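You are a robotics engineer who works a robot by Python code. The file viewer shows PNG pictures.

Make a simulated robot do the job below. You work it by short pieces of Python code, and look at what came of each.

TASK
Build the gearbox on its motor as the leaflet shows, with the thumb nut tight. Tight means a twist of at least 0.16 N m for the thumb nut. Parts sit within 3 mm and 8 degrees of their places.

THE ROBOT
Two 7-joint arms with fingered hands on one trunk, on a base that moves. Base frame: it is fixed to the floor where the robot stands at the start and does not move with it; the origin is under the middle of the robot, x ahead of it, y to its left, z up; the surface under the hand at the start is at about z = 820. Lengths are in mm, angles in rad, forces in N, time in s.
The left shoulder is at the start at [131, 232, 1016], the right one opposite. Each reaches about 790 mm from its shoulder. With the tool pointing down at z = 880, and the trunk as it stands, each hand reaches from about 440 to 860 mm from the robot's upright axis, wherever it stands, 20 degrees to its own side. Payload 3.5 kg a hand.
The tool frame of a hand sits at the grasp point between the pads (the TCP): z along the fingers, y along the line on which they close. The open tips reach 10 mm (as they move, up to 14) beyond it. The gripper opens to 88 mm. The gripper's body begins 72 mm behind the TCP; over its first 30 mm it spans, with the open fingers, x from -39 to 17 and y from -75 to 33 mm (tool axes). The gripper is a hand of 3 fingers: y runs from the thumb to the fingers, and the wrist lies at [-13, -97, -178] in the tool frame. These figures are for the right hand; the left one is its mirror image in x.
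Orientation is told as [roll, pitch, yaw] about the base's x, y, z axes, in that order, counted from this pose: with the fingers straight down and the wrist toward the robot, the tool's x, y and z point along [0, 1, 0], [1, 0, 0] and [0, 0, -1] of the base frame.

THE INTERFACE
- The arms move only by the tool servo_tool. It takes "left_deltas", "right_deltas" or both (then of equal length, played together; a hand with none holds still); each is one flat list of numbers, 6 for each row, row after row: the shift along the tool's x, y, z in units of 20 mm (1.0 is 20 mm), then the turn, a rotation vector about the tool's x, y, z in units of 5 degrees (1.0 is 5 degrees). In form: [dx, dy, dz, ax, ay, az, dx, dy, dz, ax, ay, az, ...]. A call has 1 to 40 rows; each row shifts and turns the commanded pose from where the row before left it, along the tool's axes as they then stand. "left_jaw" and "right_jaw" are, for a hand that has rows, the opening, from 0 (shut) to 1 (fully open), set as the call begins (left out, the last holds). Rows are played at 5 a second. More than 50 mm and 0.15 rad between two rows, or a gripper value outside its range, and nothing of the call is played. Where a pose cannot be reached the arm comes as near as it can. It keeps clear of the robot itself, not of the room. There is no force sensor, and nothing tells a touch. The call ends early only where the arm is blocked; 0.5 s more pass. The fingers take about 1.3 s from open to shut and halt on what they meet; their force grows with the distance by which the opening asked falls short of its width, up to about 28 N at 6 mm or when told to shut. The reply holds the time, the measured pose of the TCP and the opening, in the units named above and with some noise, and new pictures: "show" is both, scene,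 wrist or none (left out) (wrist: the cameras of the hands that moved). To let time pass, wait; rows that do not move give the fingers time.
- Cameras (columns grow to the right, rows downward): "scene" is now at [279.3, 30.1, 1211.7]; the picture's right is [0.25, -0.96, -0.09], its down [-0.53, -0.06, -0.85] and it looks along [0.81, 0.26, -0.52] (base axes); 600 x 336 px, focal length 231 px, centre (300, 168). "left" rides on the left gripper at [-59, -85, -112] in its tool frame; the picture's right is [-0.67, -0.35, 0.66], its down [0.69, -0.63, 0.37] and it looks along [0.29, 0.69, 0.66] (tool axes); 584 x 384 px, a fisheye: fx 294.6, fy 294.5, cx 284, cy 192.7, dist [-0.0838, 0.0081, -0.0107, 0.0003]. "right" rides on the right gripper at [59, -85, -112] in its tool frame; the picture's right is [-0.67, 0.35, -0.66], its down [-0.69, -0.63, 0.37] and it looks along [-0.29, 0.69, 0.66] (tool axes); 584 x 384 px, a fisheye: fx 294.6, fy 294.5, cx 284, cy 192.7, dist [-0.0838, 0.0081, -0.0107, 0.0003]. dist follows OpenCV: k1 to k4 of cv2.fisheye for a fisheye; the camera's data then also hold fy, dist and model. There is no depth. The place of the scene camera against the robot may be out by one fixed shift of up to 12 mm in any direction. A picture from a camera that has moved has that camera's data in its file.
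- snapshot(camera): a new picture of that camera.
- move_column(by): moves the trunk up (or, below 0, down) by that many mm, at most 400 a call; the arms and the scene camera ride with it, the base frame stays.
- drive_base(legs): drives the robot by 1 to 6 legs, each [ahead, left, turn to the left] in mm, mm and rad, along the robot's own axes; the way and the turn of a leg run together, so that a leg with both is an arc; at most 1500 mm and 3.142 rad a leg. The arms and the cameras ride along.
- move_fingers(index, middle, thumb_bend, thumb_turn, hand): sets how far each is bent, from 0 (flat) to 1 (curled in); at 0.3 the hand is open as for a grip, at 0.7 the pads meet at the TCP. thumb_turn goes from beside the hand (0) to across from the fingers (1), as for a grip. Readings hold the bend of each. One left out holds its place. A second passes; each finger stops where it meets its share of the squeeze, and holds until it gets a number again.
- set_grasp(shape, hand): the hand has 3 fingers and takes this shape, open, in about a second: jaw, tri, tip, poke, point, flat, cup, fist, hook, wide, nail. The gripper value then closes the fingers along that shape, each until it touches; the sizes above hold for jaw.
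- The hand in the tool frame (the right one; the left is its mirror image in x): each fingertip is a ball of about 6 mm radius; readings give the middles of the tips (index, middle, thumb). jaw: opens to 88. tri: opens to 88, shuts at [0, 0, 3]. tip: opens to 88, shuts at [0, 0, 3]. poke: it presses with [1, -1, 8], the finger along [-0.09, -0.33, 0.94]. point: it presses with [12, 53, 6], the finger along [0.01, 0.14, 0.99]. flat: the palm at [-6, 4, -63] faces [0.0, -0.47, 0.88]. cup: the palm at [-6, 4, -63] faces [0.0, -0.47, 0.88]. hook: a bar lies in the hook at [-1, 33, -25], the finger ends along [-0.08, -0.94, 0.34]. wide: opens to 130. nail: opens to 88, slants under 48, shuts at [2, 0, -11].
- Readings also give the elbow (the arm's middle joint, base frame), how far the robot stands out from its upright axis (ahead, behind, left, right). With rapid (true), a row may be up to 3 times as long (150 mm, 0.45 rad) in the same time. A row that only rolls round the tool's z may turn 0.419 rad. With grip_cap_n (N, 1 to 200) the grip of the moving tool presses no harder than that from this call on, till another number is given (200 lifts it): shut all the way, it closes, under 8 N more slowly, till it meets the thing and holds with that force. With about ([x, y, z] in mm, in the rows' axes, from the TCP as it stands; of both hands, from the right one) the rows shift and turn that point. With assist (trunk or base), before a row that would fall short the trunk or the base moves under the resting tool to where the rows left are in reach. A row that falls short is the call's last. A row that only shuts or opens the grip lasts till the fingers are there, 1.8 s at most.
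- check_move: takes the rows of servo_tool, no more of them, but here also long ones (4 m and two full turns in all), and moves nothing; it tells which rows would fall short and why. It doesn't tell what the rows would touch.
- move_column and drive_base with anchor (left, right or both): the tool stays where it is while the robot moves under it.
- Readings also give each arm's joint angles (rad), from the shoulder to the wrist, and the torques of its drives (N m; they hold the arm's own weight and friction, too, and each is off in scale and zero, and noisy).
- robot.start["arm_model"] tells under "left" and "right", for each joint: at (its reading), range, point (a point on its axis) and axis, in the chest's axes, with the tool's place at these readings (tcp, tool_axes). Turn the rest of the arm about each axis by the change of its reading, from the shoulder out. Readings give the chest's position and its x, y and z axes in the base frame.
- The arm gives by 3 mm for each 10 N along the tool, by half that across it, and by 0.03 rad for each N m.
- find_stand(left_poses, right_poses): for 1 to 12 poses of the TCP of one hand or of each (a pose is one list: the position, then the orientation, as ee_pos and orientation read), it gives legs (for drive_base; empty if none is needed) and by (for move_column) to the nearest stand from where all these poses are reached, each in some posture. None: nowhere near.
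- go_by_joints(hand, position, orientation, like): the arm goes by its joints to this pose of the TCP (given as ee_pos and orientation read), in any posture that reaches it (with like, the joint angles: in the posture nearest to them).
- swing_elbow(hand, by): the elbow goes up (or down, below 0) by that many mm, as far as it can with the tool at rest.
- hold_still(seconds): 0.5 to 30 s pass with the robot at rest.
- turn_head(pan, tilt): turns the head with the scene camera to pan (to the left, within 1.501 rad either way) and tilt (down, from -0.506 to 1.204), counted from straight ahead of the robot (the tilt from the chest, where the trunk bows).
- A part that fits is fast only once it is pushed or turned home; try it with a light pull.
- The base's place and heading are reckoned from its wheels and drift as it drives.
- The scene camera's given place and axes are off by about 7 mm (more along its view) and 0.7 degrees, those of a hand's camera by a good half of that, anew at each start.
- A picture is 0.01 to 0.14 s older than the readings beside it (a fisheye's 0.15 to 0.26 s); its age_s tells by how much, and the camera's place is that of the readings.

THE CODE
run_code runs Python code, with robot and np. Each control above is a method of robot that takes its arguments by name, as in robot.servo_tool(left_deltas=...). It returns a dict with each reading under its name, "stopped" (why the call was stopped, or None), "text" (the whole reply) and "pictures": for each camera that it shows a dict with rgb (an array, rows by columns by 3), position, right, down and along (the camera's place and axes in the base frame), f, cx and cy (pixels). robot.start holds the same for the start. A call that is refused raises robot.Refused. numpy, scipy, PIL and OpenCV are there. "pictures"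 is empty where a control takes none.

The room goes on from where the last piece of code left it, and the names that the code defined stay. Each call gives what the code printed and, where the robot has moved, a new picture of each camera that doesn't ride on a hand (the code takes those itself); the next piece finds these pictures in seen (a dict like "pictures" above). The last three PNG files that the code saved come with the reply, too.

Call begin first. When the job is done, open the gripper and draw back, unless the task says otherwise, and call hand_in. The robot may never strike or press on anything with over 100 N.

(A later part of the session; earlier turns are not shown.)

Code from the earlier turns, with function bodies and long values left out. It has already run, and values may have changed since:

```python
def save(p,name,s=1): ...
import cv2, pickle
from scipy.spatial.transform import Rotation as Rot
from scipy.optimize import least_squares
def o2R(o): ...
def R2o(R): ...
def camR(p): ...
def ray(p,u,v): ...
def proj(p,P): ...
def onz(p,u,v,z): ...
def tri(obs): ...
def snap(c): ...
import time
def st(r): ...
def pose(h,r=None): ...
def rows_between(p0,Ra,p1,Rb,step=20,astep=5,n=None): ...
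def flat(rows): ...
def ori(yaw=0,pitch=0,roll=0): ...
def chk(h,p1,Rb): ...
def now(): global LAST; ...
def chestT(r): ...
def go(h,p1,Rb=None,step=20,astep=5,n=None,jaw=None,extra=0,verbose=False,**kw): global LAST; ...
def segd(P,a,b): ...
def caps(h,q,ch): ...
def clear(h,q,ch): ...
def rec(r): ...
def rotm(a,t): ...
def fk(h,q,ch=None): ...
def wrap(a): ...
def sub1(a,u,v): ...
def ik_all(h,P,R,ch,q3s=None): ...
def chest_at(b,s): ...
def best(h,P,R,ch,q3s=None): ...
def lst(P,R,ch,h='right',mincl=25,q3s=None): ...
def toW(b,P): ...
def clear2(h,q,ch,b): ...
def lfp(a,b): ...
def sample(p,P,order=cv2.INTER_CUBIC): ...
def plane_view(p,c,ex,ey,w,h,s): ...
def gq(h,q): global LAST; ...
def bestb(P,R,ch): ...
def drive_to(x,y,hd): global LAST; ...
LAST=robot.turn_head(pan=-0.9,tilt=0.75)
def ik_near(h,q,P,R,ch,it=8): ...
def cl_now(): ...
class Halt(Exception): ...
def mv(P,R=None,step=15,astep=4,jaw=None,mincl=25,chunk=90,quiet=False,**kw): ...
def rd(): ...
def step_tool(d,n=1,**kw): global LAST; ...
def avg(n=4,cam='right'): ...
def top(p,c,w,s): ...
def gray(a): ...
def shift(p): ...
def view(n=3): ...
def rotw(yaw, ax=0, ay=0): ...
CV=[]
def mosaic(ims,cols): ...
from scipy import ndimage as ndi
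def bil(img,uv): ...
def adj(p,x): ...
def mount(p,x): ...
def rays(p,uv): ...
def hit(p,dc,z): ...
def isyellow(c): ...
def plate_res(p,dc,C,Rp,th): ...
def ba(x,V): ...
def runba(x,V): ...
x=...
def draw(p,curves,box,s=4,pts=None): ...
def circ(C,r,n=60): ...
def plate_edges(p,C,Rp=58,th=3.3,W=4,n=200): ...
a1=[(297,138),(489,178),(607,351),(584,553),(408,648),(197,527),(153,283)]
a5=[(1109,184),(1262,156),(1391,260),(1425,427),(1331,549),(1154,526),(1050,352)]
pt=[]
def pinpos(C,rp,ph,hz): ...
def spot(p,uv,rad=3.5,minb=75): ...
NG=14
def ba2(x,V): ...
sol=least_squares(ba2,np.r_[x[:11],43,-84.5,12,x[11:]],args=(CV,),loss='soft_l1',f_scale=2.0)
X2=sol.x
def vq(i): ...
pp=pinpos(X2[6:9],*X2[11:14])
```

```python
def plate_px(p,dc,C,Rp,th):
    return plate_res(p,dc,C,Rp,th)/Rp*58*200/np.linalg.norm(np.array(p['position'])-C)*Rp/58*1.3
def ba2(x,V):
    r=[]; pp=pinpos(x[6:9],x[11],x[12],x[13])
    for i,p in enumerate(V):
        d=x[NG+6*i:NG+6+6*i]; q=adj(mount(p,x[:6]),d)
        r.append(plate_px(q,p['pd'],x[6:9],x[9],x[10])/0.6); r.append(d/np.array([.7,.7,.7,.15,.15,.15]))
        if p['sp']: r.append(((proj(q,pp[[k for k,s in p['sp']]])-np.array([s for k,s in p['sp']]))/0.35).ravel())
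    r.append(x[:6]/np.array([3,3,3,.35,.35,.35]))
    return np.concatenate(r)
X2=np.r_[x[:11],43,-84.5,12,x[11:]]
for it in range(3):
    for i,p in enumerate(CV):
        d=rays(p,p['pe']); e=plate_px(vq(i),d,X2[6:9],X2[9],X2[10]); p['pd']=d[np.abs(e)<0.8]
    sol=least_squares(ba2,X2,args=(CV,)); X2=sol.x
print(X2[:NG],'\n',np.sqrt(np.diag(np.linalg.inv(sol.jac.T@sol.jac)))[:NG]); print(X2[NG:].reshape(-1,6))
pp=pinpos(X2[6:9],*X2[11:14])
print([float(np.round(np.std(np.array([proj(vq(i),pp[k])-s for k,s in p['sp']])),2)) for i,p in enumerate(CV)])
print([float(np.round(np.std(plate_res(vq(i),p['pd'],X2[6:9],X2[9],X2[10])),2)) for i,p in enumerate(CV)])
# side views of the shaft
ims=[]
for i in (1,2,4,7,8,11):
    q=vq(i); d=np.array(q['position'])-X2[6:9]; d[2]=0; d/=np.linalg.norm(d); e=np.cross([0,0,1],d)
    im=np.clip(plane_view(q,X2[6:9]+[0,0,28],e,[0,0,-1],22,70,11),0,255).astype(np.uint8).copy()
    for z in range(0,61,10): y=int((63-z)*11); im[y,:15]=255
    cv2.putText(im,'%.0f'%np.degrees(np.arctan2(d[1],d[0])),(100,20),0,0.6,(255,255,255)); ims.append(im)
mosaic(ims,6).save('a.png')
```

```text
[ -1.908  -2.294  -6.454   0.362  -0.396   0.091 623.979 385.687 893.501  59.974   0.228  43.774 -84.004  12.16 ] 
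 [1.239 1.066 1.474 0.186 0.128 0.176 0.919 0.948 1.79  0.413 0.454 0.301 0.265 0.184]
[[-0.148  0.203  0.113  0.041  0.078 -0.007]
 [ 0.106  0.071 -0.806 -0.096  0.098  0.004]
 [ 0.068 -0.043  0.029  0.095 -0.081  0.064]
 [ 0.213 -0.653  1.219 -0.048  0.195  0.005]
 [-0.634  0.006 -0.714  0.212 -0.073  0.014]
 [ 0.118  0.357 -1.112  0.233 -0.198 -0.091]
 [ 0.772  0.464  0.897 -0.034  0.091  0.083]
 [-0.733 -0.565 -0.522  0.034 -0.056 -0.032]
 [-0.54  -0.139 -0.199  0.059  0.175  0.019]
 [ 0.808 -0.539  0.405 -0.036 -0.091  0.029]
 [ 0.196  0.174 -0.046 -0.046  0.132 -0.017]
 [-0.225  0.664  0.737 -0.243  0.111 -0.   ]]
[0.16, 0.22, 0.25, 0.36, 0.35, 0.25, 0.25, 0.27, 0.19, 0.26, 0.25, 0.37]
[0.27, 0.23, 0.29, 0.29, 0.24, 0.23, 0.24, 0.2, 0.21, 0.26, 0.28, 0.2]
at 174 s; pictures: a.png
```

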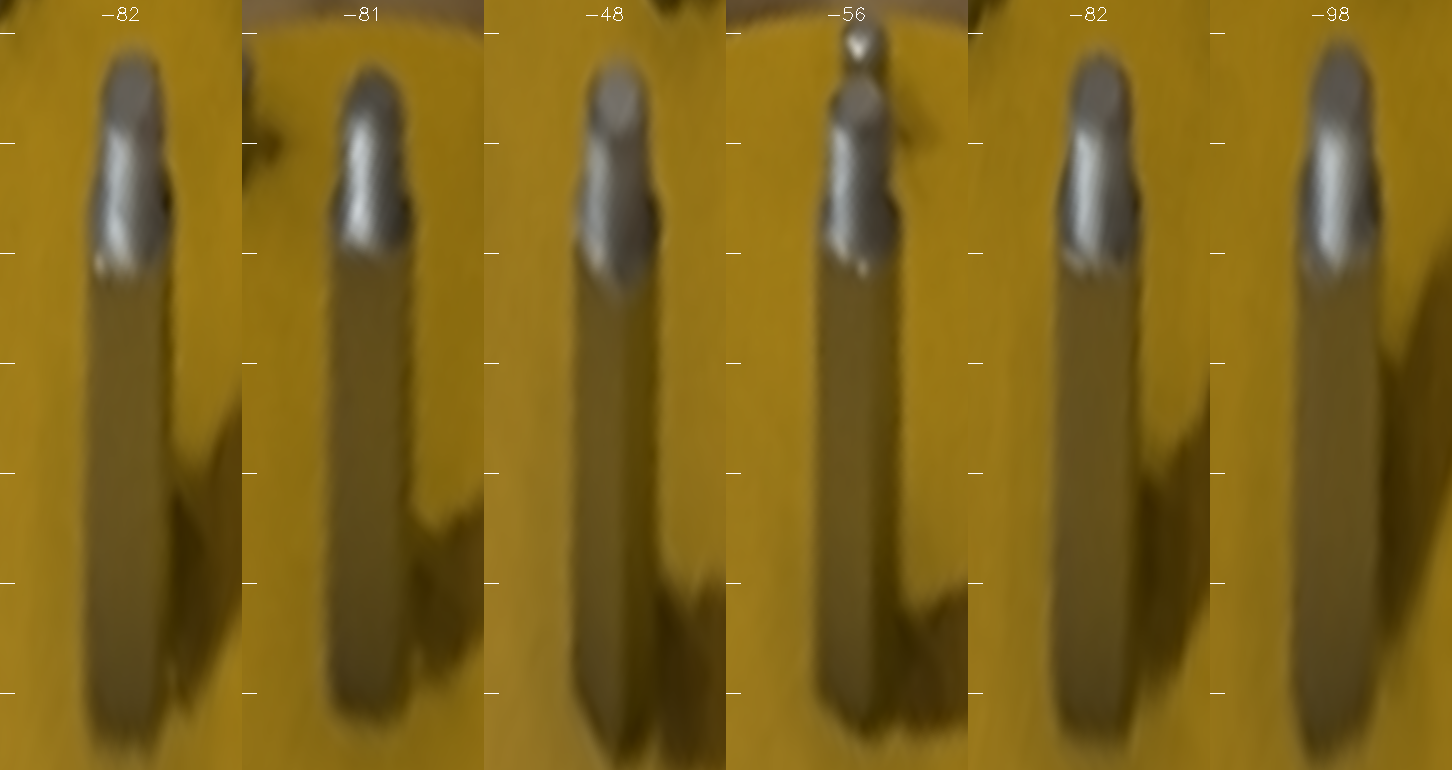

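```python
mv([690,330,1060],ori(110))
def jaw(w,n=1,**kw):
    global LAST
    LAST=robot.servo_tool(right_deltas=[0]*6*n,right_jaw=float(np.clip(w/88,0,1)),**kw); return LAST['right_gripper_width']
SH={}; ims=[]
for sh in ('jaw','tri','tip','nail'):
    LAST=robot.set_grasp(shape=sh,hand='right')
    for w in (30,12):
        jaw(w); p=view(2); SH[sh,w]=p; print(sh,w,p['w'],p['tips'].tolist(),LAST['right_bend'])
        q=mount(p,X2[:6]); ims.append(draw(q,[p['tcp']+p['tips']@p['Rt'].T],(200,150,380,330),2.2,proj(q,p['tcp']+p['tips']@p['Rt'].T)))
mosaic(ims[0::2]+ims[1::2],4).save('a.png')
```

```text
at [ 689.   331.9 1059.7] err [-1.   1.9 -0.3] [-0.42 -0.03  0.12] q [ 1.53  1.69 -1.65  1.45 -1.03  1.08  1.88] cl (140, 'upper') s 281.0
jaw 30 30.7 [[5.1, 21.0, 3.0], [-9.1, 20.5, 3.2], [0.2, -19.7, 1.3]] [0.57, 0.57, 0.56, 1.0]
jaw 12 10.6 [[4.5, 12.4, 4.0], [-9.1, 12.1, 3.0], [0.3, -13.6, 2.8]] [0.64, 0.64, 0.65, 1.0]
tri 30 29.0 [[7.0, 20.3, 2.9], [-6.7, 21.5, 4.5], [0.1, -22.2, 3.2]] [0.57, 0.56, 0.57, 1.0]
tri 12 9.6 [[6.8, 12.0, 3.7], [-7.4, 11.7, 4.4], [-0.9, -11.8, 3.1]] [0.64, 0.64, 0.66, 1.0]
tip 30 29.4 [[0.1, 21.1, 2.5], [-6.8, -2.5, -39.8], [0.0, -21.1, 1.6]] [0.56, 0.93, 0.57, 1.0]
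tip 12 10.5 [[1.1, 12.1, 2.5], [-7.1, -3.5, -40.2], [-0.1, -12.7, 3.0]] [0.64, 0.93, 0.66, 1.0]
nail 30 30.0 [[0.3, 20.4, -11.5], [-7.1, -3.5, -40.2], [1.6, -20.5, -12.5]] [0.66, 0.93, 0.49, 1.0]
nail 12 11.9 [[1.8, 11.9, -11.6], [-6.8, -2.7, -39.1], [1.5, -12.0, -10.7]] [0.73, 0.93, 0.5, 1.0]
at 196 s; pictures: scene, a.png
```

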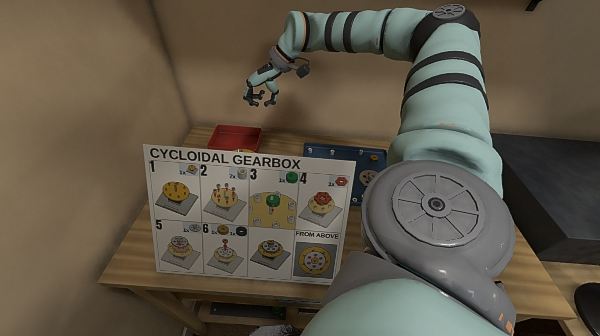

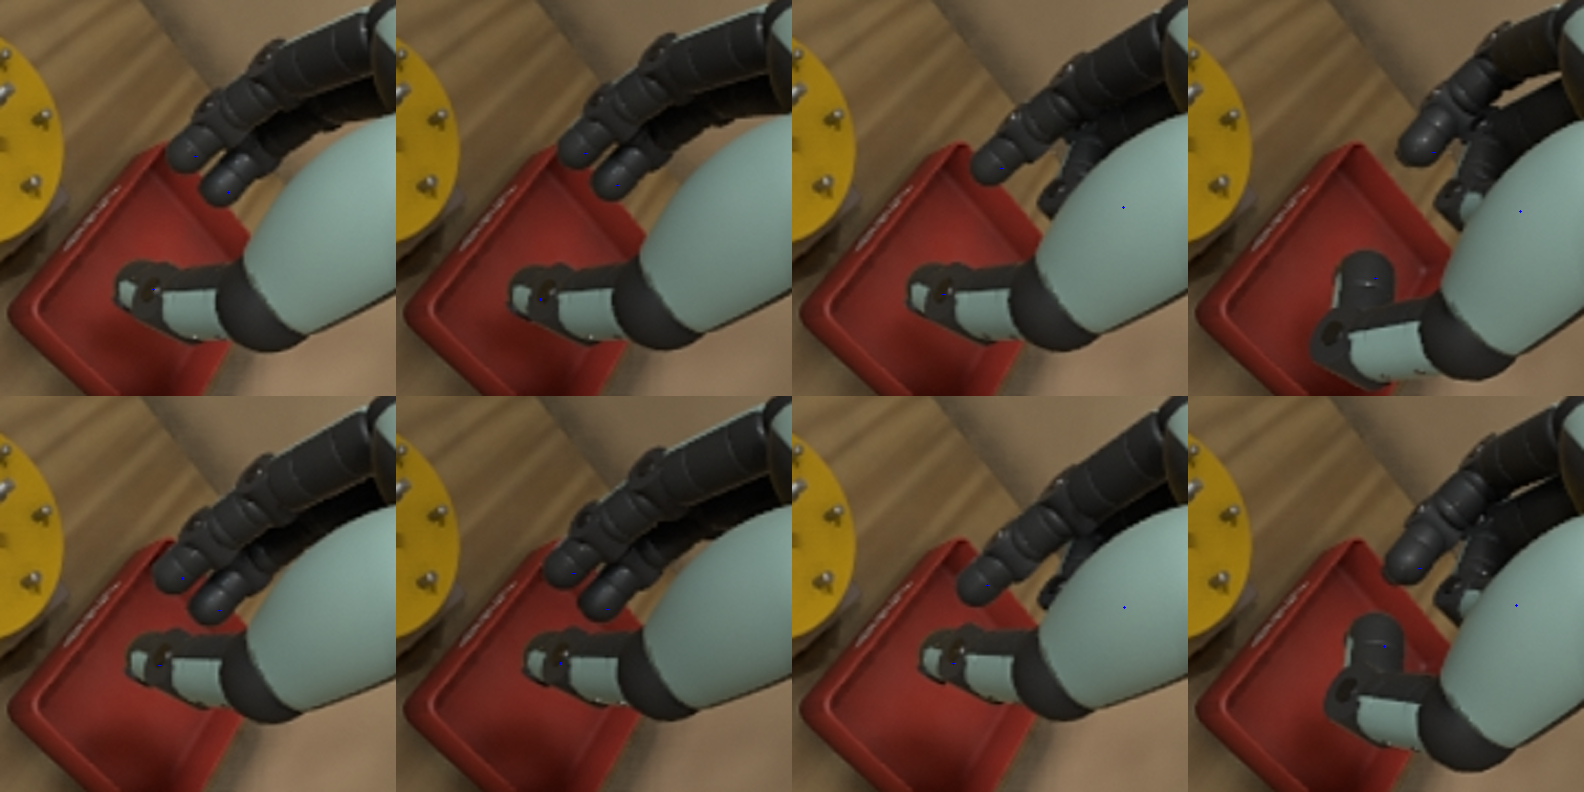

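```python
LAST=robot.set_grasp(shape='jaw',hand='right'); jaw(88)
TV=[]
for P,yaw,ax,ay in [((740,200,1020),110,0,0),((760,100,980),105,0,0),((720,110,920),115,0,0),((730,30,920),110,0,0),((740,-20,930),100,0,0),((800,-10,930),80,0,0),((810,90,920),85,0,0),((830,130,950),80,0,0),((840,40,920),65,0,0),((840,-30,930),55,0,0)]:
    try: mv(P,rotw(yaw,ax,ay),mincl=40)
    except Halt as e: print('skip',e); continue
    TV.append(view())
mosaic([p['rgb'][:,:400] for p in TV],4).save('a.png')
```

```text
at [ 741.2  197.6 1019.6] err [ 1.2 -2.4 -0.4] [-0.27  0.08  0.01] q [ 1.32  1.91 -1.7   1.42 -0.78  1.14  1.41] cl (158, 'cam') s 281.0
at [761.3  99.6 979.4] err [ 1.3 -0.4 -0.6] [-0.01  0.06  0.02] q [ 1.17  2.   -1.85  1.37 -0.51  1.13  1.09] cl (170, 'upper') s 281.0
at [719.1 111.2 920.9] err [-0.9  1.2  0.9] [ 0.18 -0.11  0.28] q [ 1.1   1.92 -1.91  1.47 -0.39  1.02  0.89] cl (152, 'fing') s 281.0
at [729.1  28.1 919.5] err [-0.9 -1.9 -0.5] [-0.13  0.01 -0.05] q [ 1.    2.   -2.    1.42 -0.23  1.11  0.67] cl (170, 'upper') s 281.0
at [740.  -19.7 930.6] err [0.  0.3 0.6] [ 0.26 -0.13  0.1 ] q [ 0.95  2.06 -2.08  1.39 -0.08  1.13  0.61] cl (177, 'upper') s 281.0
at [800.3  -9.8 927.2] err [ 0.3  0.2 -2.8] [ 0.22  0.25 -0.13] q [ 0.92  1.97 -2.07  1.23  0.13  1.01  0.88] cl (165, 'upper') s 281.0
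at [808.5  91.  919.1] err [-1.5  1.  -0.9] [ 0.18  0.04 -0.09] q [ 1.01  1.85 -1.92  1.22 -0.08  0.88  1.14] cl (148, 'upper') s 281.0
at [829.4 130.1 950.9] err [-0.6  0.1  0.9] [-0.09  0.13  0.39] q [ 1.12  1.83 -1.87  1.17 -0.29  0.86  1.44] cl (145, 'upper') s 281.0
at [840.9  40.2 918.8] err [ 0.9  0.2 -1.2] [0.4  0.19 0.09] q [ 0.92  1.88 -1.95  1.19  0.16  0.74  1.27] cl (153, 'upper') s 281.0
at [839.8 -30.4 929.5] err [-0.2 -0.4 -0.5] [0.24 0.25 0.  ] q [ 0.83  1.97 -2.01  1.23  0.36  0.75  1.19] cl (167, 'upper') s 281.0
at 222 s; pictures: scene, a.png
```

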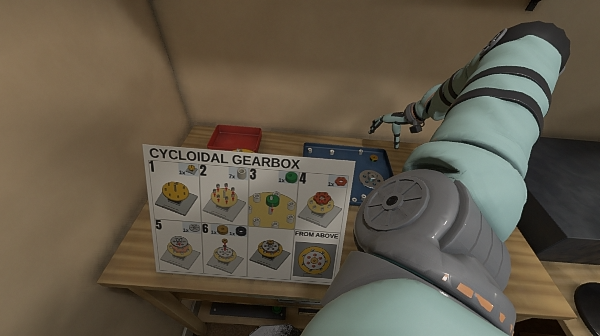

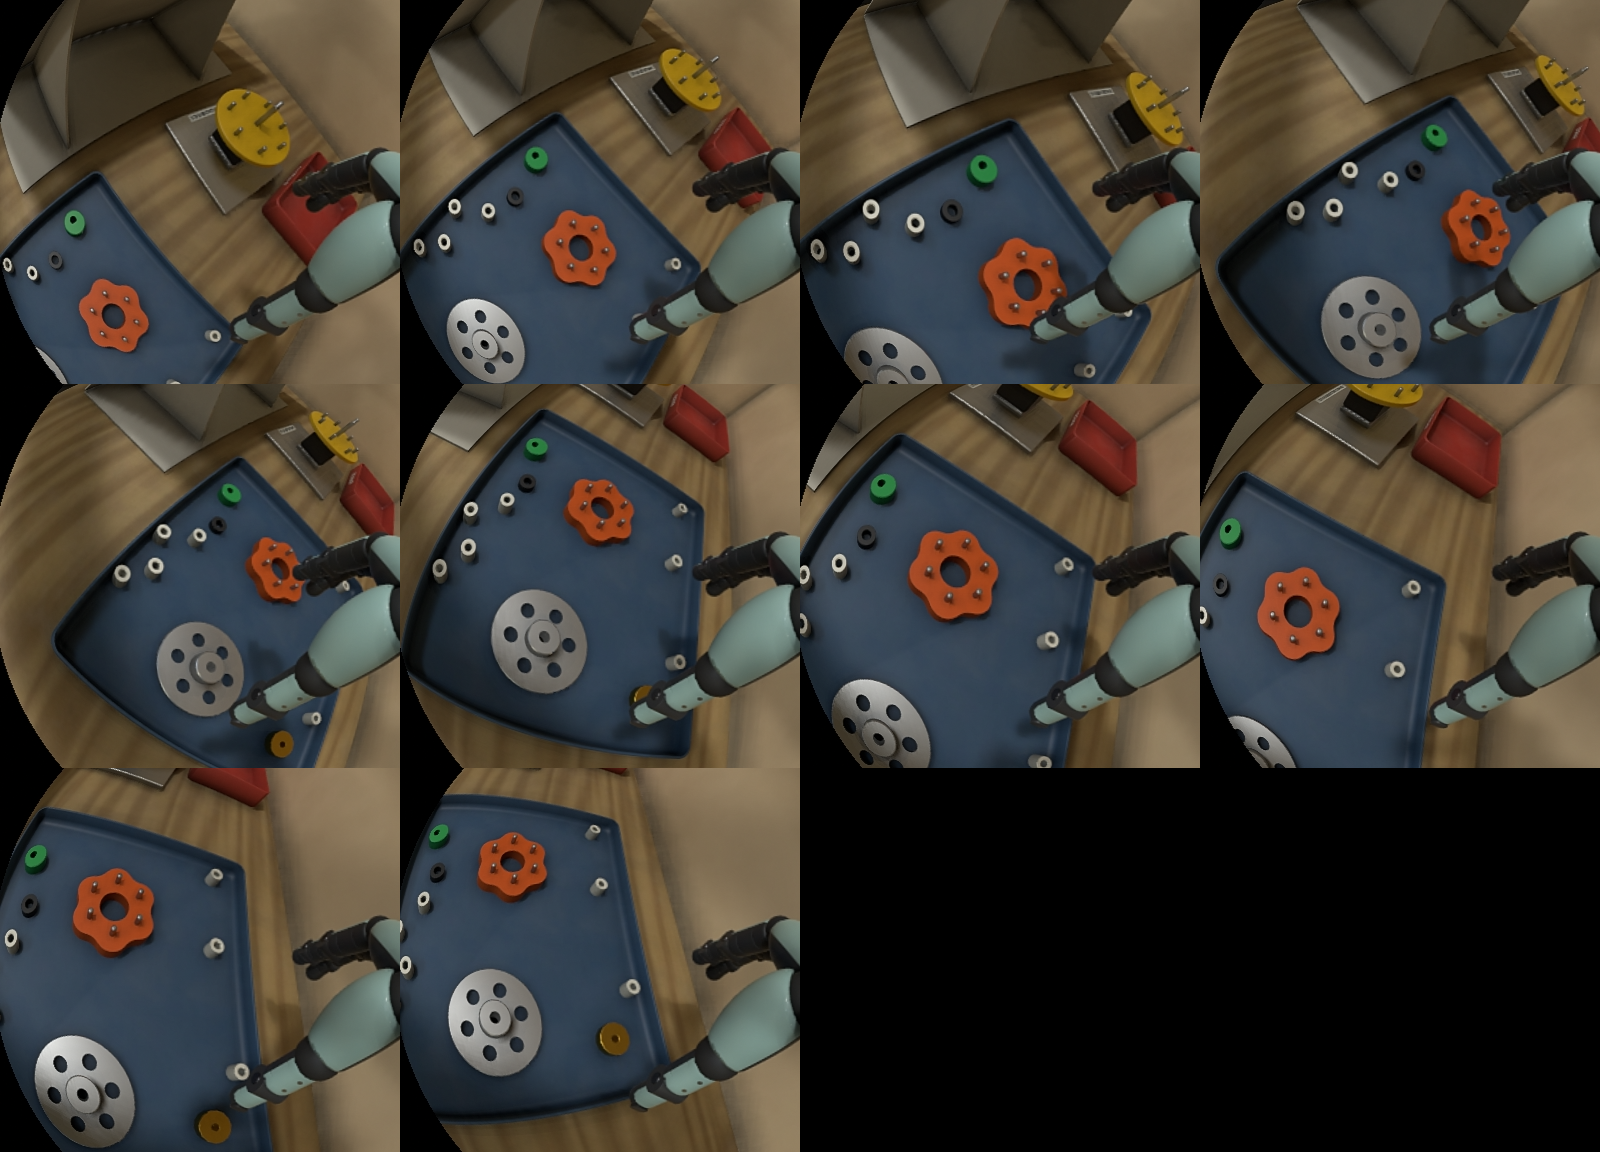

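```python
MO=X2[:6].copy()
def tq(i): return mount(TV[i],MO)
obs={'r1':[(1,276,264),(6,267,181),(7,213,204),(8,216,107)],'r2':[(6,251,255),(7,198,284),(8,216,178),(9,201,116)],'r3':[(4,315,333),(5,279,277),(8,240,303),(9,233,218)],
'r4':[(1,88,210),(2,116,222),(3,190,179),(5,107,115)],'r5':[(1,54,206),(2,71,208),(3,150,170),(5,71,125)],'r6':[(1,44,242),(2,51,251),(3,135,207),(5,69,163)],'r7':[(2,18,250),(3,96,211),(4,123,190),(5,40,183)],
'cam':[(1,137,157),(2,184,168),(3,237,134),(6,84,101)],'ring':[(1,115,196),(2,152,210),(3,216,170),(6,66,152)],'nut':[(4,283,359),(8,215,358),(9,215,270)],'red':[(1,181,247),(2,228,284),(6,155,187),(7,98,226)],'out':[(1,84,344),(3,180,329),(5,144,252),(9,94,249)]}
PT={}
for n,o in obs.items():
    X,e=tri([(tq(i),u,v) for i,u,v in o]); PT[n]=X; print(n,X,np.abs(e).max())
def crop(p,P,half=20,s=8,curves=()):
    u,v=np.round(proj(p,P)).astype(int); q=dict(p); pad=80
    q['rgb']=np.pad(p['rgb'],((pad,pad),(pad,pad),(0,0))); q['cx']=p['cx']+pad; q['cy']=p['cy']+pad
    return draw(q,curves,(u-half+pad,v-half+pad,u+half+pad,v+half+pad),s)
mosaic([crop(tq(i),PT[n]-[0,0,4],22,7) for i,n in [(2,'r4'),(3,'r5'),(4,'r7'),(6,'r2'),(8,'r3'),(2,'cam'),(3,'cam'),(2,'ring'),(8,'nut'),(9,'nut')]],5).save('a.png')
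```

```text
r1 [814.849 205.14  835.08 ] 1.3
r2 [833.831 128.501 830.891] 1.0
r3 [868.632  24.03  833.454] 2.2
r4 [654.92   56.823 834.139] 1.3
r5 [634.984  25.509 835.442] 1.1
r6 [657.708  -1.354 836.711] 2.1
r7 [647.197 -30.482 835.598] 2.0
cam [630.847 133.042 832.873] 1.8
ring [655.17   90.939 828.111] 1.5
nut [847.832 -24.839 836.324] 2.0
red [733.482 122.335 829.816] 0.9
out [746.336 -23.089 840.164] 2.0
at 222 s; pictures: a.png
```

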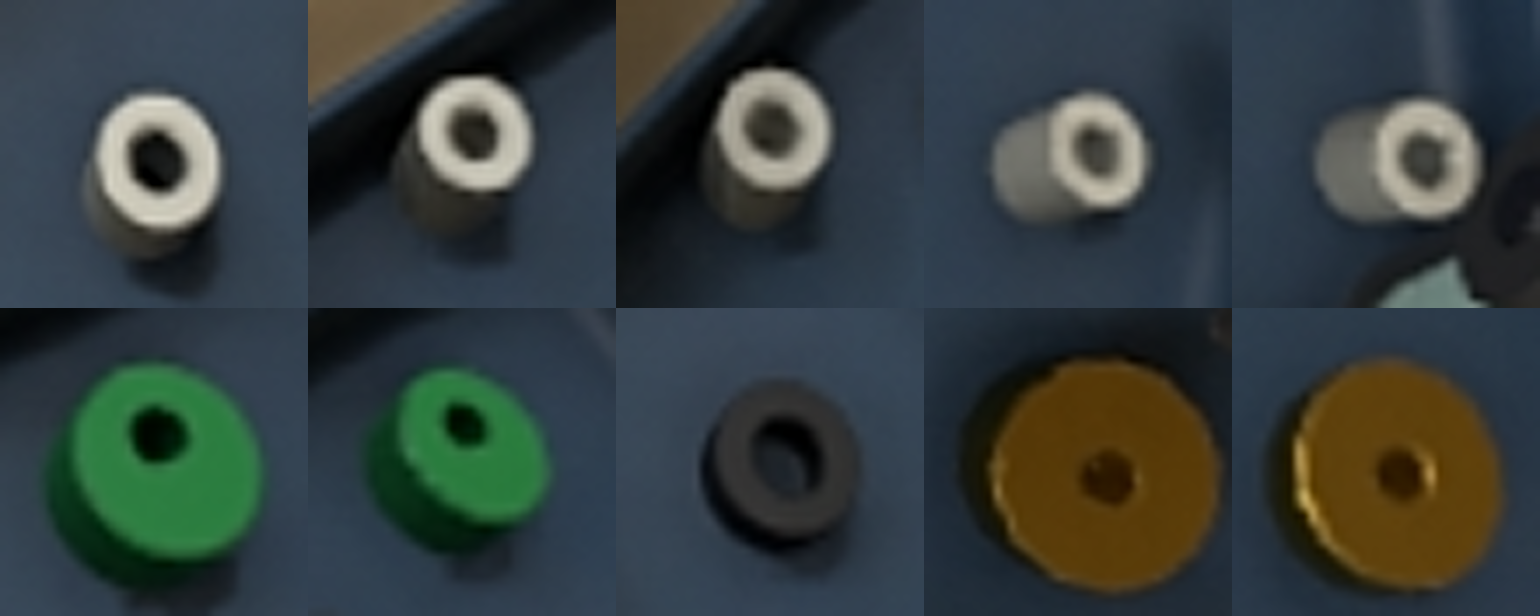

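```python
from scipy.special import ndtr
def soft(f,sig):
    gy,gx=np.gradient(f); g=np.maximum(np.hypot(gx,gy),0.15); return ndtr(-f/(g*sig))
class Geo:
    def __init__(s,p,dc,C,Rp=None,sig=0.65):
        d=dc@camR(p).T; o=np.array(p['position'])-C
        if Rp is not None: d=d@Rp; o=o@Rp
        s.o=o; s.k=d[...,:2]/d[...,2:3]; s.sig=sig; a=-o[:2]/np.linalg.norm(o[:2]); s.fw=a; s.lat=np.array([-a[1],a[0]])
    def h(s,z): return s.o[:2]+s.k*(z-s.o[2])
    def fdisc(s,z,r,c=(0,0)): return np.linalg.norm(s.h(z)-c,axis=-1)-r
    def fcyl(s,z0,z1,r,c=(0,0)):
        a=s.h(z0)-c; b=s.h(z1)-c-a; t=np.clip(-(a*b).sum(-1)/np.maximum((b*b).sum(-1),1e-9),0,1); return np.linalg.norm(a+b*t[...,None],axis=-1)-r
    def S(s,f): return soft(f,s.sig)
    def disc(s,*a): return s.S(s.fdisc(*a))
    def cyl(s,*a): return s.S(s.fcyl(*a))
    def lin(s,z,r,c=(0,0),deg=1):
        h=(s.h(z)-c)/r; x,y=h[...,0],h[...,1]; return [1+0*x,x,y]+([x*x,x*y,y*y] if deg>1 else [])
    def wall(s,z,r,c=(0,0)):
        h=(s.h(z)-c)/r; t=np.clip(h@s.lat,-1,1); return [1+0*t,t,t*t,t**3,np.clip(h@s.fw,-3,3)]
    def ring(s,z,c=(0,0)):
        h=s.h(z)-c; n=np.maximum(np.linalg.norm(h,axis=-1),1e-6); return [1+0*n,h[...,0]/n,h[...,1]/n]
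def tube_layers(g,S):
    """origin at the top face; S: r outer, H height, rb bore, ch bore chamfer"""
    r,H,rb,ch=S['r'],S['H'],S['rb'],S.get('ch',0); c=S.get('hc',(0,0)); L=[(None,g.lin(-H/2,r*1.5,deg=2)),(g.cyl(0,-H,r),g.wall(-H/2,r)),(g.disc(0,r),g.lin(0,r))]
    if ch>0.05: L.append((g.disc(0,rb+ch,c),g.ring(0,c)))
    f=np.maximum(g.fdisc(-ch,rb,c),g.fdisc(0,rb+ch,c)); L.append((g.S(f),g.lin(-ch,rb,c)))
    if S.get('thru'): L.append((g.S(np.maximum(f,g.fdisc(-H,rb,c))),g.lin(-ch,rb,c)[:1]))
    return L,g.fcyl(0,-H,r)
def design(L):
    cols=[]; rem=1.0
    for m,b in L[::-1]:
        w=rem if m is None else rem*m
        if m is not None: rem=rem*(1-m)
        cols+=[w*x for x in b]
    return np.stack(cols,-1)
def fit(p,C,S,layers=tube_layers,free=(),mode='px',Rp=None,tilt=False,margin=1.8,occ=None,iters=3,sc=9.,ret=False,ext=None):
    """fit place (across the line of sight, or xy, or xyz) and the shape numbers in free"""
    C=np.array(C,float); S=dict(S); Rp0=np.eye(3) if Rp is None else Rp
    for it in range(iters):
        ex=ext or (S['r']+margin+2); pts=C+np.vstack([circ([0,0,S.get('up',0)],ex,16),circ([0,0,-S['H']],ex,16)])@Rp0.T; uv=proj(p,pts)
        u0,v0=np.maximum(np.floor(uv.min(0)).astype(int),0); u1,v1=np.minimum(np.ceil(uv.max(0)).astype(int)+1,[584,384])
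        if u1-u0<6 or v1-v0<6: return None
        U,V=np.meshgrid(np.arange(u0,u1),np.arange(v0,v1)); dc=rays(p,np.stack([U,V],-1)); I=p['rgb'][v0:v1,u0:u1].astype(float)
        los=C-p['position']; los/=np.linalg.norm(los); e1=np.cross(los,[0,0,1.]); e1/=np.linalg.norm(e1); e2=np.cross(los,e1)
        Bm={'px':[e1,e2],'xy':[[1,0,0],[0,1,0]],'xyz':np.eye(3),'none':np.zeros((0,3))}[mode] if isinstance(mode,str) else mode; Bm=np.array(Bm,float); nb=len(Bm)
        def unpack(x):
            S2=dict(S); S2.update({k:x[nb+j] for j,k in enumerate(free)})
            R2=Rot.from_rotvec(np.radians([x[-2],x[-1],0])).as_matrix()@Rp0 if tilt else Rp0
            return C+x[:nb]@Bm,S2,R2
        def build(x):
            C2,S2,R2=unpack(x); L,f=layers(Geo(p,dc,C2,R2,S2.get('sig',0.65)),S2); return design(L),f
        x0=np.r_[np.zeros(nb),[S[k] for k in free],[0,0] if tilt else []]
        A,f=build(x0); m=(f<margin)&(np.hypot(U-284,V-192)<282)
        if occ is not None: m&=~occ[v0:v1,u0:u1]
        if m.sum()<30: return None
        Y=I[m]; w=np.ones(m.sum())
        def res(x):
            A=build(x)[0][m]*w[:,None]; c=np.linalg.solve(A.T@A+0.02*np.eye(A.shape[1]),A.T@(Y*w[:,None])); return (A@c-Y*w[:,None])
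        if it>0:
            for k in range(2): e=np.linalg.norm(res(x0),axis=1)/w/1.73; w=1/np.sqrt(1+(e/sc)**2)
        s=least_squares(lambda d:res(x0+d-1).ravel(),np.ones(len(x0)),diff_step=0.02,max_nfev=12,x_scale=1.0); x=x0+s.x-1
        C,S,Rp0=unpack(x); rms=np.sqrt(np.mean((s.fun.reshape(-1,3)/w[:,None])**2))
    out=dict(C=C,S=S,R=Rp0,rms=rms,uv=proj(p,C),n=int(m.sum()))
    if ret:
        A=design(layers(Geo(p,dc,C,Rp0,S.get('sig',0.65)),S)[0]); Aw=A[m]*w[:,None]; c=np.linalg.solve(Aw.T@Aw+0.02*np.eye(A.shape[-1]),Aw.T@(Y*w[:,None]))
        out['img']=I; out['syn']=(A@c)*m[...,None]
    return out
def sq(a,n=220): return cv2.resize(np.clip(a,0,255).astype(np.uint8),(n,n),interpolation=cv2.INTER_CUBIC)
SR=dict(r=6,H=12,rb=2.9,ch=1.0,sig=0.65); ims=[];im2=[]
t0=time.time()
for i,n in [(2,'r4'),(3,'r5'),(4,'r7'),(6,'r2'),(8,'r2'),(3,'r6'),(9,'r3')]:
    o=fit(tq(i),PT[n],SR,iters=2); o=fit(tq(i),o['C'],SR,free=('r','H','rb','ch','sig'),ret=True); print(n,o['C']-PT[n],{k:round(float(v),2) for k,v in o['S'].items()},round(o['rms'],1)); ims.append(sq(o['img'])); im2.append(sq(o['syn']))
print(time.time()-t0); mosaic(ims+im2,7).save('a.png')
```

```text
r4 [ 1.146 -0.666 -0.437] {'r': 6.82, 'H': 2.7, 'rb': 3.14, 'ch': 0.76, 'sig': 0.56} 7.9
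r5 [-0.977  0.348  0.492] {'r': 6.95, 'H': 11.76, 'rb': 3.08, 'ch': 0.87, 'sig': 0.61} 7.5
r7 [-2.093  0.045  0.473] {'r': 6.98, 'H': 14.27, 'rb': 3.03, 'ch': 0.9, 'sig': 0.61} 6.1
r2 [-0.345 -0.246 -0.315] {'r': 7.08, 'H': 13.67, 'rb': 3.24, 'ch': 0.73, 'sig': 0.72} 5.5
r2 [1.203 0.815 1.082] {'r': 7.17, 'H': 13.59, 'rb': 3.25, 'ch': 0.05, 'sig': 0.81} 6.1
r6 [-1.351  0.204  0.358] {'r': 6.93, 'H': 13.23, 'rb': 3.18, 'ch': 0.82, 'sig': 0.59} 6.5
r3 [ 0.938 -0.53   0.351] {'r': 6.99, 'H': 13.95, 'rb': 3.29, 'ch': 0.67, 'sig': 0.84} 5.8
2.2381510734558105
at 222 s; pictures: a.png
```

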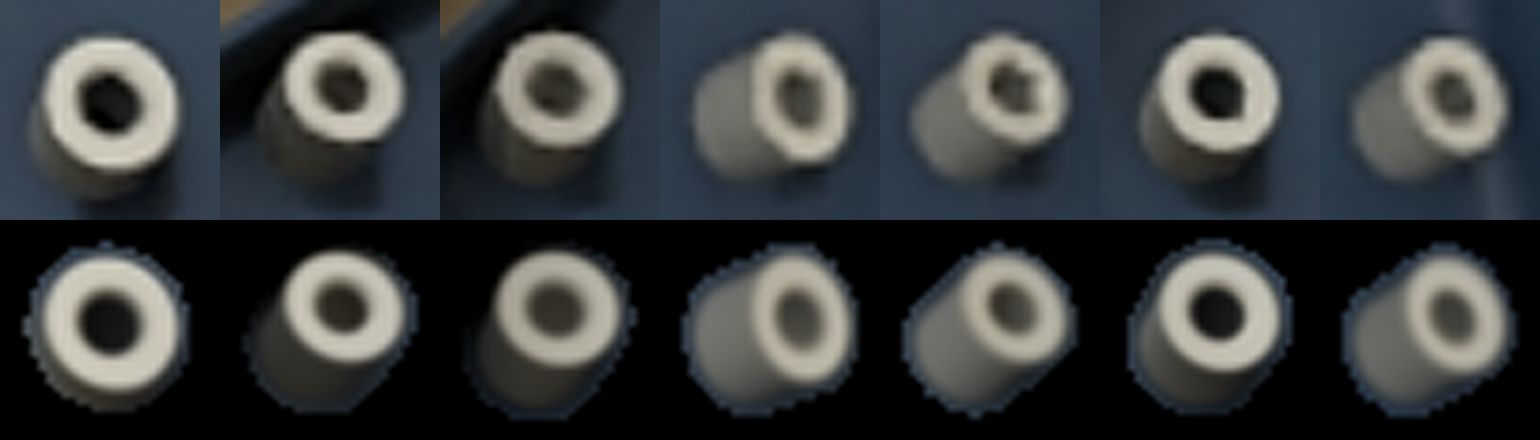

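```python
HM=np.zeros((384,584),np.uint8); cv2.fillPoly(HM,[np.array([(288,180),(330,156),(380,143),(440,166),(490,213),(584,175),(584,384),(438,384),(438,330),(400,262),(332,314),(285,338),(235,347),(225,325),(248,293),(298,263),(325,220),(302,214)])],1); HM=HM>0
HD=ndi.distance_transform_edt(~HM)
SR=dict(r=7,H=13.7,rb=3.15,ch=0.85,sig=0.65)
SP={n:dict(SR) for n in ('r1','r2','r3','r4','r5','r6','r7')}
def cam_layers(g,S):
    S=dict(S); S['hc']=(S['hx'],S['hy']); return tube_layers(g,S)
o=fit(tq(2),PT['cam'],dict(r=12,H=11,rb=3.6,ch=0,hx=-3,hy=0,sig=.65),cam_layers,free=('r','H','rb','hx','hy'),ret=True); SP['cam']=o['S']; ims=[sq(o['img']),sq(o['syn'])]
o=fit(tq(2),PT['ring'],dict(r=8.5,H=6,rb=4,ch=0,thru=1,sig=.65),free=('r','H','rb'),ret=True); SP['ring']=o['S']; ims+=[sq(o['img']),sq(o['syn'])]
o=fit(tq(9),PT['nut'],dict(r=12,H=9,rb=3,ch=0,sig=.65),free=('r','H','rb'),ret=True); SP['nut']=o['S']; ims+=[sq(o['img']),sq(o['syn'])]
mosaic(ims,6).save('a.png'); print({n:{k:round(float(v),2) for k,v in SP[n].items()} for n in ('cam','ring','nut')})
for i,p in enumerate(TV):
    p['ob']={}
    for n,S in SP.items():
        u,v=proj(tq(i),PT[n])
        if not(14<u<570 and 14<v<370) or np.hypot(u-284,v-192)>268 or HD[int(v),int(u)]<13: continue
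        o=fit(tq(i),PT[n],S,cam_layers if n=='cam' else tube_layers,occ=HM)
        if o and o['rms']<11: p['ob'][n]=o['uv']
    print(i,list(p['ob']))
```

```text
{'cam': {'r': 12.25, 'H': 1.7, 'rb': 3.81, 'ch': 0.0, 'hx': -3.22, 'hy': -0.17, 'sig': 0.65}, 'ring': {'r': 8.88, 'H': 6.95, 'rb': 4.43, 'ch': 0.0, 'thru': 1.0, 'sig': 0.65}, 'nut': {'r': 12.46, 'H': 1.94, 'rb': 3.0, 'ch': 0.0, 'sig': 0.65}}
0 ['r1', 'cam', 'ring']
1 ['r4', 'r6', 'cam', 'ring']
2 ['r2', 'r4', 'r5', 'r6', 'cam', 'ring']
3 ['r4', 'r5', 'r6', 'r7', 'cam', 'ring']
4 ['r4', 'r5', 'r6', 'r7', 'cam', 'ring', 'nut']
5 ['r1', 'r4', 'r5', 'r6', 'r7', 'cam', 'ring']
6 ['r1', 'r2', 'r4', 'cam', 'ring']
7 ['r1', 'r2', 'cam', 'ring']
8 ['r1', 'r2', 'ring', 'nut']
9 ['r1', 'r2', 'r3', 'ring', 'nut']
at 222 s; pictures: a.png
```

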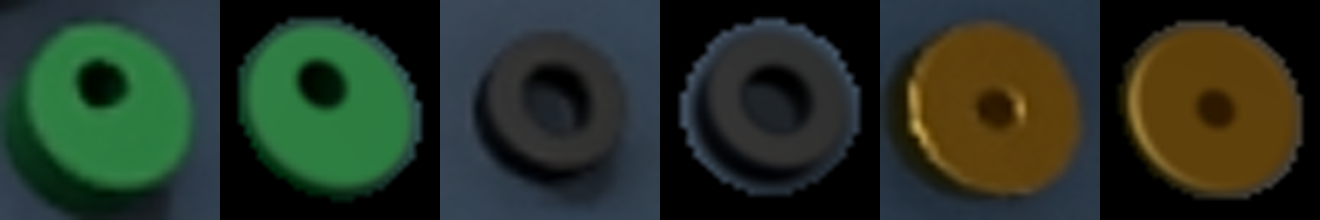

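```python
def far_only(q,uv,C):
    A=hit(q,rays(q,uv),C[2]); return ((A-C)[:,:2]*(np.array(q['position'])-A)[:,:2]).sum(1)<0
for i,p in enumerate(CV):
    p['pd']=rays(p,p['pe'][far_only(vq(i),p['pe'],X2[6:9])]); p['ob']={}
for i,p in enumerate(TV):
    p['sp']=[]; p['pd']=np.zeros((0,3))
    if i<3:
        q=tq(i); e=plate_edges(q,X2[6:9],X2[9],3.3,W=5)
        if len(e): p['pd']=rays(p,e[far_only(q,e,X2[6:9])])
    if i==0:
        for k,uv in enumerate(proj(q,pinpos(X2[6:9],*X2[11:14]))):
            s=spot(p,uv,3)
            if s is not None and np.linalg.norm(s-uv)<4: p['sp'].append((k,s))
AV=CV+TV; print([len(p['pd']) for p in AV])
names=list(SP); NP=len(names)
def unp(x):
    P={n:np.r_[x[14+2*j:16+2*j],x[14+2*NP+(0 if j<7 else j-6)]] for j,n in enumerate(names)}; return P,x[18+2*NP:].reshape(-1,6)
def ba3(x,parts=False):
    P,D=unp(x); r=[]; pp=pinpos(x[6:9],x[11],x[12],x[13]); a=[];b=[];c=[]
    for p,d in zip(AV,D):
        q=adj(mount(p,x[:6]),d); r.append(d/np.array([.7,.7,.7,.15,.15,.15]))
        if len(p['pd']): a.append(plate_px(q,p['pd'],x[6:9],x[9],0)/0.7)
        if p['sp']: b.append(((proj(q,pp[[k for k,s in p['sp']]])-np.array([s for k,s in p['sp']]))/0.35).ravel())
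        if p['ob']: c.append(((proj(q,np.array([P[n] for n in p['ob']]))-np.array(list(p['ob'].values())))/0.15).ravel())
    if parts: return a,b,c,r
    return np.concatenate(r+a+b+c+[x[:6]/np.array([3,3,3,.35,.35,.35]),[x[10]-3.3]])
X3=np.r_[X2[:14],np.concatenate([PT[n][:2] for n in names]),835,833,828,834,np.zeros(6*len(AV))]
for it in range(2):
    sol=least_squares(ba3,X3,max_nfev=8); X3=sol.x; P,D=unp(X3)
    for p,d in zip(AV,D):
        if len(p['pd']): e=plate_px(adj(mount(p,X3[:6]),d),p['pd'],X3[6:9],X3[9],0); p['pd']=p['pd'][np.abs(e)<0.7]
sd=np.sqrt(np.diag(np.linalg.inv(sol.jac.T@sol.jac))); print(X3[:14],'\n',sd[:14]); print(P); print(np.round(D,2))
a,b,c,r=ba3(X3,True); print([round(float(np.std(k))*.7,2) for k in a],[round(float(np.std(k))*.35,2) for k in b],[round(float(np.std(k))*.15,2) for k in c],sep='\n')
```

```text
[118, 137, 110, 140, 95, 104, 136, 91, 138, 104, 119, 150, 94, 96, 104, 0, 0, 0, 0, 0, 0, 0]
[ -2.468  -3.437  -6.98   -0.111  -0.311   0.335 623.431 385.161 892.043  60.505   3.3    43.985 -84.486  12.814] 
 [1.129 0.806 1.145 0.076 0.072 0.076 0.668 0.679 1.602 0.185 1.    0.131 0.108 0.163]
{'r1': array([815.186, 204.776, 835.545]), 'r2': array([831.854, 124.46 , 835.545]), 'r3': array([867.938,  21.534, 835.545]), 'r4': array([655.636,  56.17 , 835.545]), 'r5': array([634.795,  25.628, 835.545]), 'r6': array([656.631,  -1.336, 835.545]), 'r7': array([645.965, -30.88 , 835.545]), 'cam': array([632.229, 132.121, 833.885]), 'ring': array([655.516,  91.197, 829.574]), 'nut': array([847.797, -27.064, 834.541])}
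[[-0.09  0.18  0.19  0.02  0.15 -0.  ]
 [ 0.19  0.3  -1.16 -0.14  0.18  0.01]
 [-0.1  -0.43  0.08  0.07  0.05  0.08]
 [ 0.21 -0.48  1.21 -0.07  0.2   0.01]
 [-0.69  0.09 -0.51  0.11 -0.01  0.03]
 [ 0.05  0.12 -0.56  0.14 -0.09 -0.07]
 [ 0.49  0.46  1.14 -0.02  0.14  0.08]
 [-0.52 -0.84 -0.22 -0.03 -0.02 -0.01]
 [-0.4   0.   -0.29 -0.07  0.24  0.04]
 [ 0.56 -0.37  0.58 -0.03 -0.06  0.  ]
 [ 0.19  0.21 -0.03 -0.03  0.14 -0.01]
 [-0.1   0.45  0.63 -0.24  0.19  0.  ]
 [ 0.09  0.26 -0.39  0.16 -0.15  0.01]
 [ 0.42  0.52 -0.38 -0.03 -0.13  0.02]
 [-0.84  0.37 -0.13  0.15 -0.12 -0.04]
 [ 0.69 -0.82  0.61  0.06 -0.06 -0.1 ]
 [ 0.51 -0.08 -0.65 -0.02 -0.08 -0.15]
 [-0.53  0.39  0.02  0.04 -0.13  0.03]
 [ 0.04  0.39  0.13  0.03 -0.1  -0.15]
 [ 0.1  -0.69  0.58 -0.04 -0.03  0.07]
 [-0.52 -0.31 -1.3  -0.08  0.03  0.1 ]
 [ 0.25  0.26  0.45 -0.12  0.07 -0.  ]]
[0.2, 0.19, 0.31, 0.36, 0.25, 0.23, 0.3, 0.21, 0.19, 0.22, 0.24, 0.21, 0.26, 0.24, 0.3]
[0.14, 0.13, 0.16, 0.34, 0.31, 0.16, 0.25, 0.22, 0.18, 0.23, 0.18, 0.34, 0.51]
[0.07, 0.06, 0.06, 0.05, 0.07, 0.06, 0.06, 0.06, 0.04, 0.08]
at 222 s; pictures: none, as the robot has not moved
```

```python
MO=X3[:6].copy(); PT.update(P); PC=X3[6:9].copy()
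def aq(i): return adj(mount(AV[i],MO),D[i])
# camera in the tool frame, averaged
ct=np.mean([(np.array(mount(p,MO)['position'])-p['tcp'])@p['Rt'] for p in AV],0)
cR=Rot.from_matrix([p['Rt'].T@camR(mount(p,MO)) for p in AV]).mean().as_matrix(); print(ct,cR.T)
def toolcam(p):
    q=dict(p); q['position']=ct; q['right'],q['down'],q['along']=cR.T; return q
def ball(q,C,r=6,n=40):
    d=C-q['position']; d=d/np.linalg.norm(d); a=np.cross(d,[0,0,1]); a/=np.linalg.norm(a); b=np.cross(d,a); t=np.linspace(0,2*np.pi,n,endpoint=False)
    return C+r*(np.outer(np.cos(t),a)+np.outer(np.sin(t),b))
ims=[]
for k,box in [(('jaw',30),(235,195,335,295)),(('tip',12),(235,195,335,295)),(('nail',30),(235,195,335,295))]:
    q=toolcam(SH[k]); q['rgb']=q['rgb']*1.6; ims.append(draw(q,[ball(q,t) for t in q['tips']],box,5))
mosaic(ims,3).save('a.png')
```

```text
[  65.393  -89.056 -115.344] [[-0.675  0.349 -0.65 ]
 [-0.681 -0.632  0.368]
 [-0.283  0.692  0.664]]
at 222 s; pictures: a.png
```

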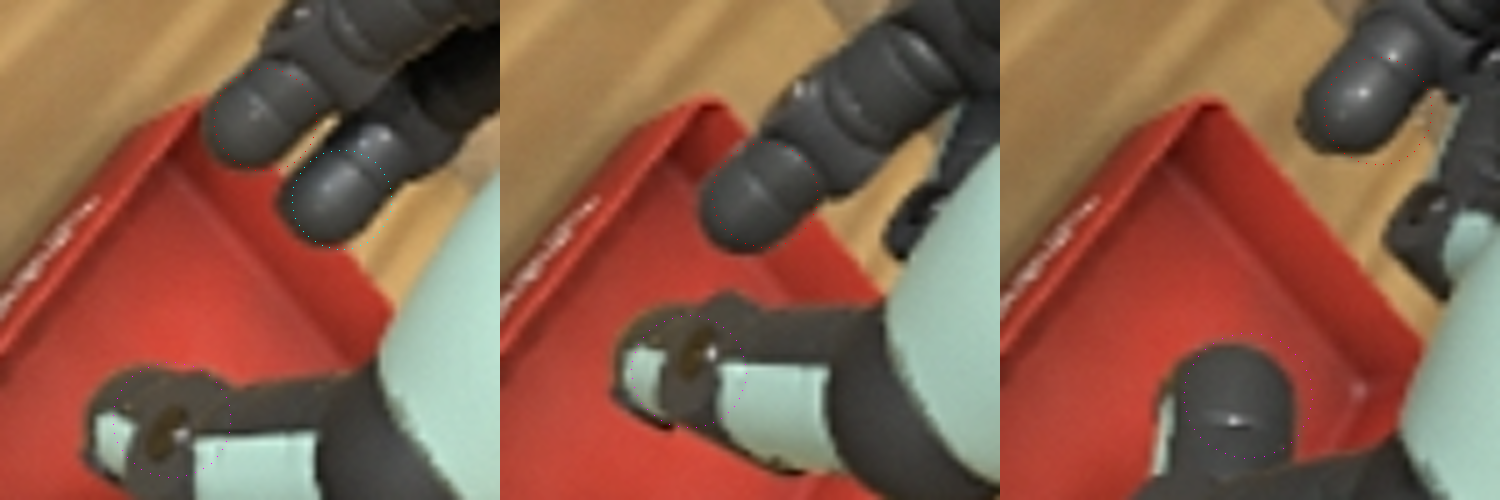

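```python
ONTRAY=set(SP)
def lay(n): return cam_layers if n=='cam' else tube_layers
def tcp_of(q):
    Rt=camR(q)@cR.T; return np.array(q['position'])-Rt@ct,Rt
def loc_tray(p,use=None):
    q=mount(p,MO); ob={}
    for n in (use or ONTRAY):
        u,v=proj(q,PT[n])
        if not(14<u<570 and 14<v<370) or np.hypot(u-284,v-192)>268 or HD[int(v),int(u)]<13: continue
        o=fit(q,PT[n],SP[n],lay(n),occ=HM,iters=2)
        if o and o['rms']<12: ob[n]=o['uv']
    if not ob: q['nob']=0; return q
    Pn=np.array([PT[n] for n in ob]); uv=np.array(list(ob.values()))
    s=least_squares(lambda d:np.r_[((proj(adj(q,d),Pn)-uv)/0.12).ravel(),d/np.array([.7,.7,.7,.15,.15,.15])],np.zeros(6))
    q=adj(q,s.x); q['nob']=len(ob); q['err']=np.abs(s.fun[:-6]).max()*.12; return q
mv([790,20,930],ori(80)); mv([705,50,900],ori(110),jaw=10/88); mv([705,50,845],ori(110))
for i in range(16):
    p=view(2); q=loc_tray(p); T,Rt=tcp_of(q); print(i,np.round(T,2),p['tcp'],q['nob'],round(q['err'],2),p['tips'][:,2],np.round(LAST['right_joint torques'],1))
    if i==0: z0=T[2]
    if (z0-i*1.0-T[2]<-2.2) or T[2]<829: break
    step_tool([0,0,-1.0])
save(snap('right'),'a.png',2)
```

```text
at [790.3  20.8 930.1] err [0.3 0.8 0.1] [-0.44 -0.5  -0.3 ] q [ 0.85  2.01 -1.9   1.36  0.08  0.85  1.01] cl (172, 'upper') s 281.0
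at [704.1  52.  900. ] err [-0.9  2.   0. ] [ 0.01  0.13 -0.22] q [ 0.84  1.99 -1.85  1.55 -0.14  0.96  0.7 ] cl (149, 'fing') s 281.0
at [705.4  48.  846. ] err [ 0.4 -2.   1. ] [-0.08  0.22  0.24] q [ 0.76  1.83 -1.9   1.44  0.04  0.94  0.52] cl (140, 'fing') s 281.0
0 [704.97  47.96 846.49] [705.3  48.  846. ] 7 0.18 [3.3 2.8 2.1] [ 3.8 12.2  2.2 -1.7  0.2  0.3 -0. ]
1 [705.59  47.86 847.05] [706.5  48.3 846.3] 7 0.16 [3.3 2.8 2.4] [ 2.7 10.5  2.1 -1.5  0.1  0.2 -0.1]
2 [705.11  48.25 846.37] [704.3  47.8 845.4] 7 0.24 [3.7 3.3 1.9] [ 3.3 11.   2.  -1.5 -0.1 -0.  -0. ]
3 [705.48  48.47 846.98] [705.1  48.3 846.8] 7 0.19 [3.7 3.1 2.9] [ 1.1  8.9  0.4 -1.  -0.4 -0.4 -0.2]
at 231 s; pictures: scene, a.png
```

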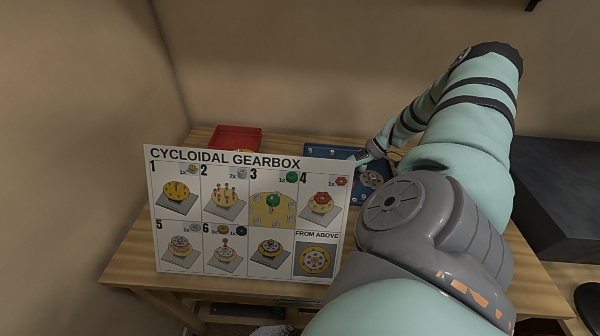

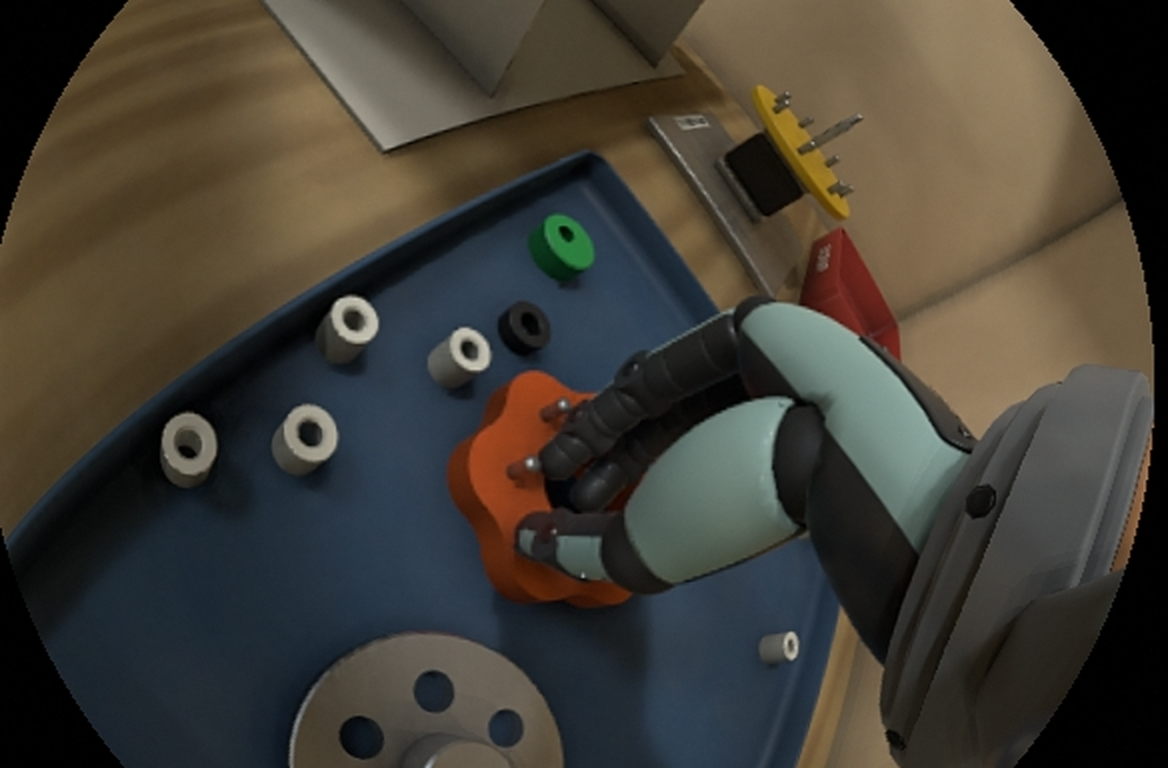

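```python
p=view(3); q=loc_tray(p); T,Rt=tcp_of(q); print(T,p['tips'],p['w'])
im=draw(q,[circ(PT['red'],38,120),circ(PT['red'],12),circ(PT['r4'],7),circ(PT['out']-[0,0,12],40,120),circ(T*[1,1,0]+[0,0,822],3)],(130,100,420,384),3.5)
print(onz(q,266,232,842),onz(q,282,202,842),onz(q,290,245,833))
q2=aq(12+3); im2=draw(q2,[circ(PT['red'],38,120),circ(PT['red'],12),circ(PT['r4'],7),circ(PT['out']-[0,0,12],40,120)],(130,100,420,384),3.5)
mosaic([im,im2],2).save('a.png')
```

```text
[705.047  48.849 846.708] [[  4.4  13.    3.1]
 [-10.1  10.3   3.1]
 [  0.2 -11.5   2.9]] 11.0
[692.005  48.413 842.   ] [683.313  71.833 842.   ] [708.972  67.653 833.   ]
at 232 s; pictures: scene
```

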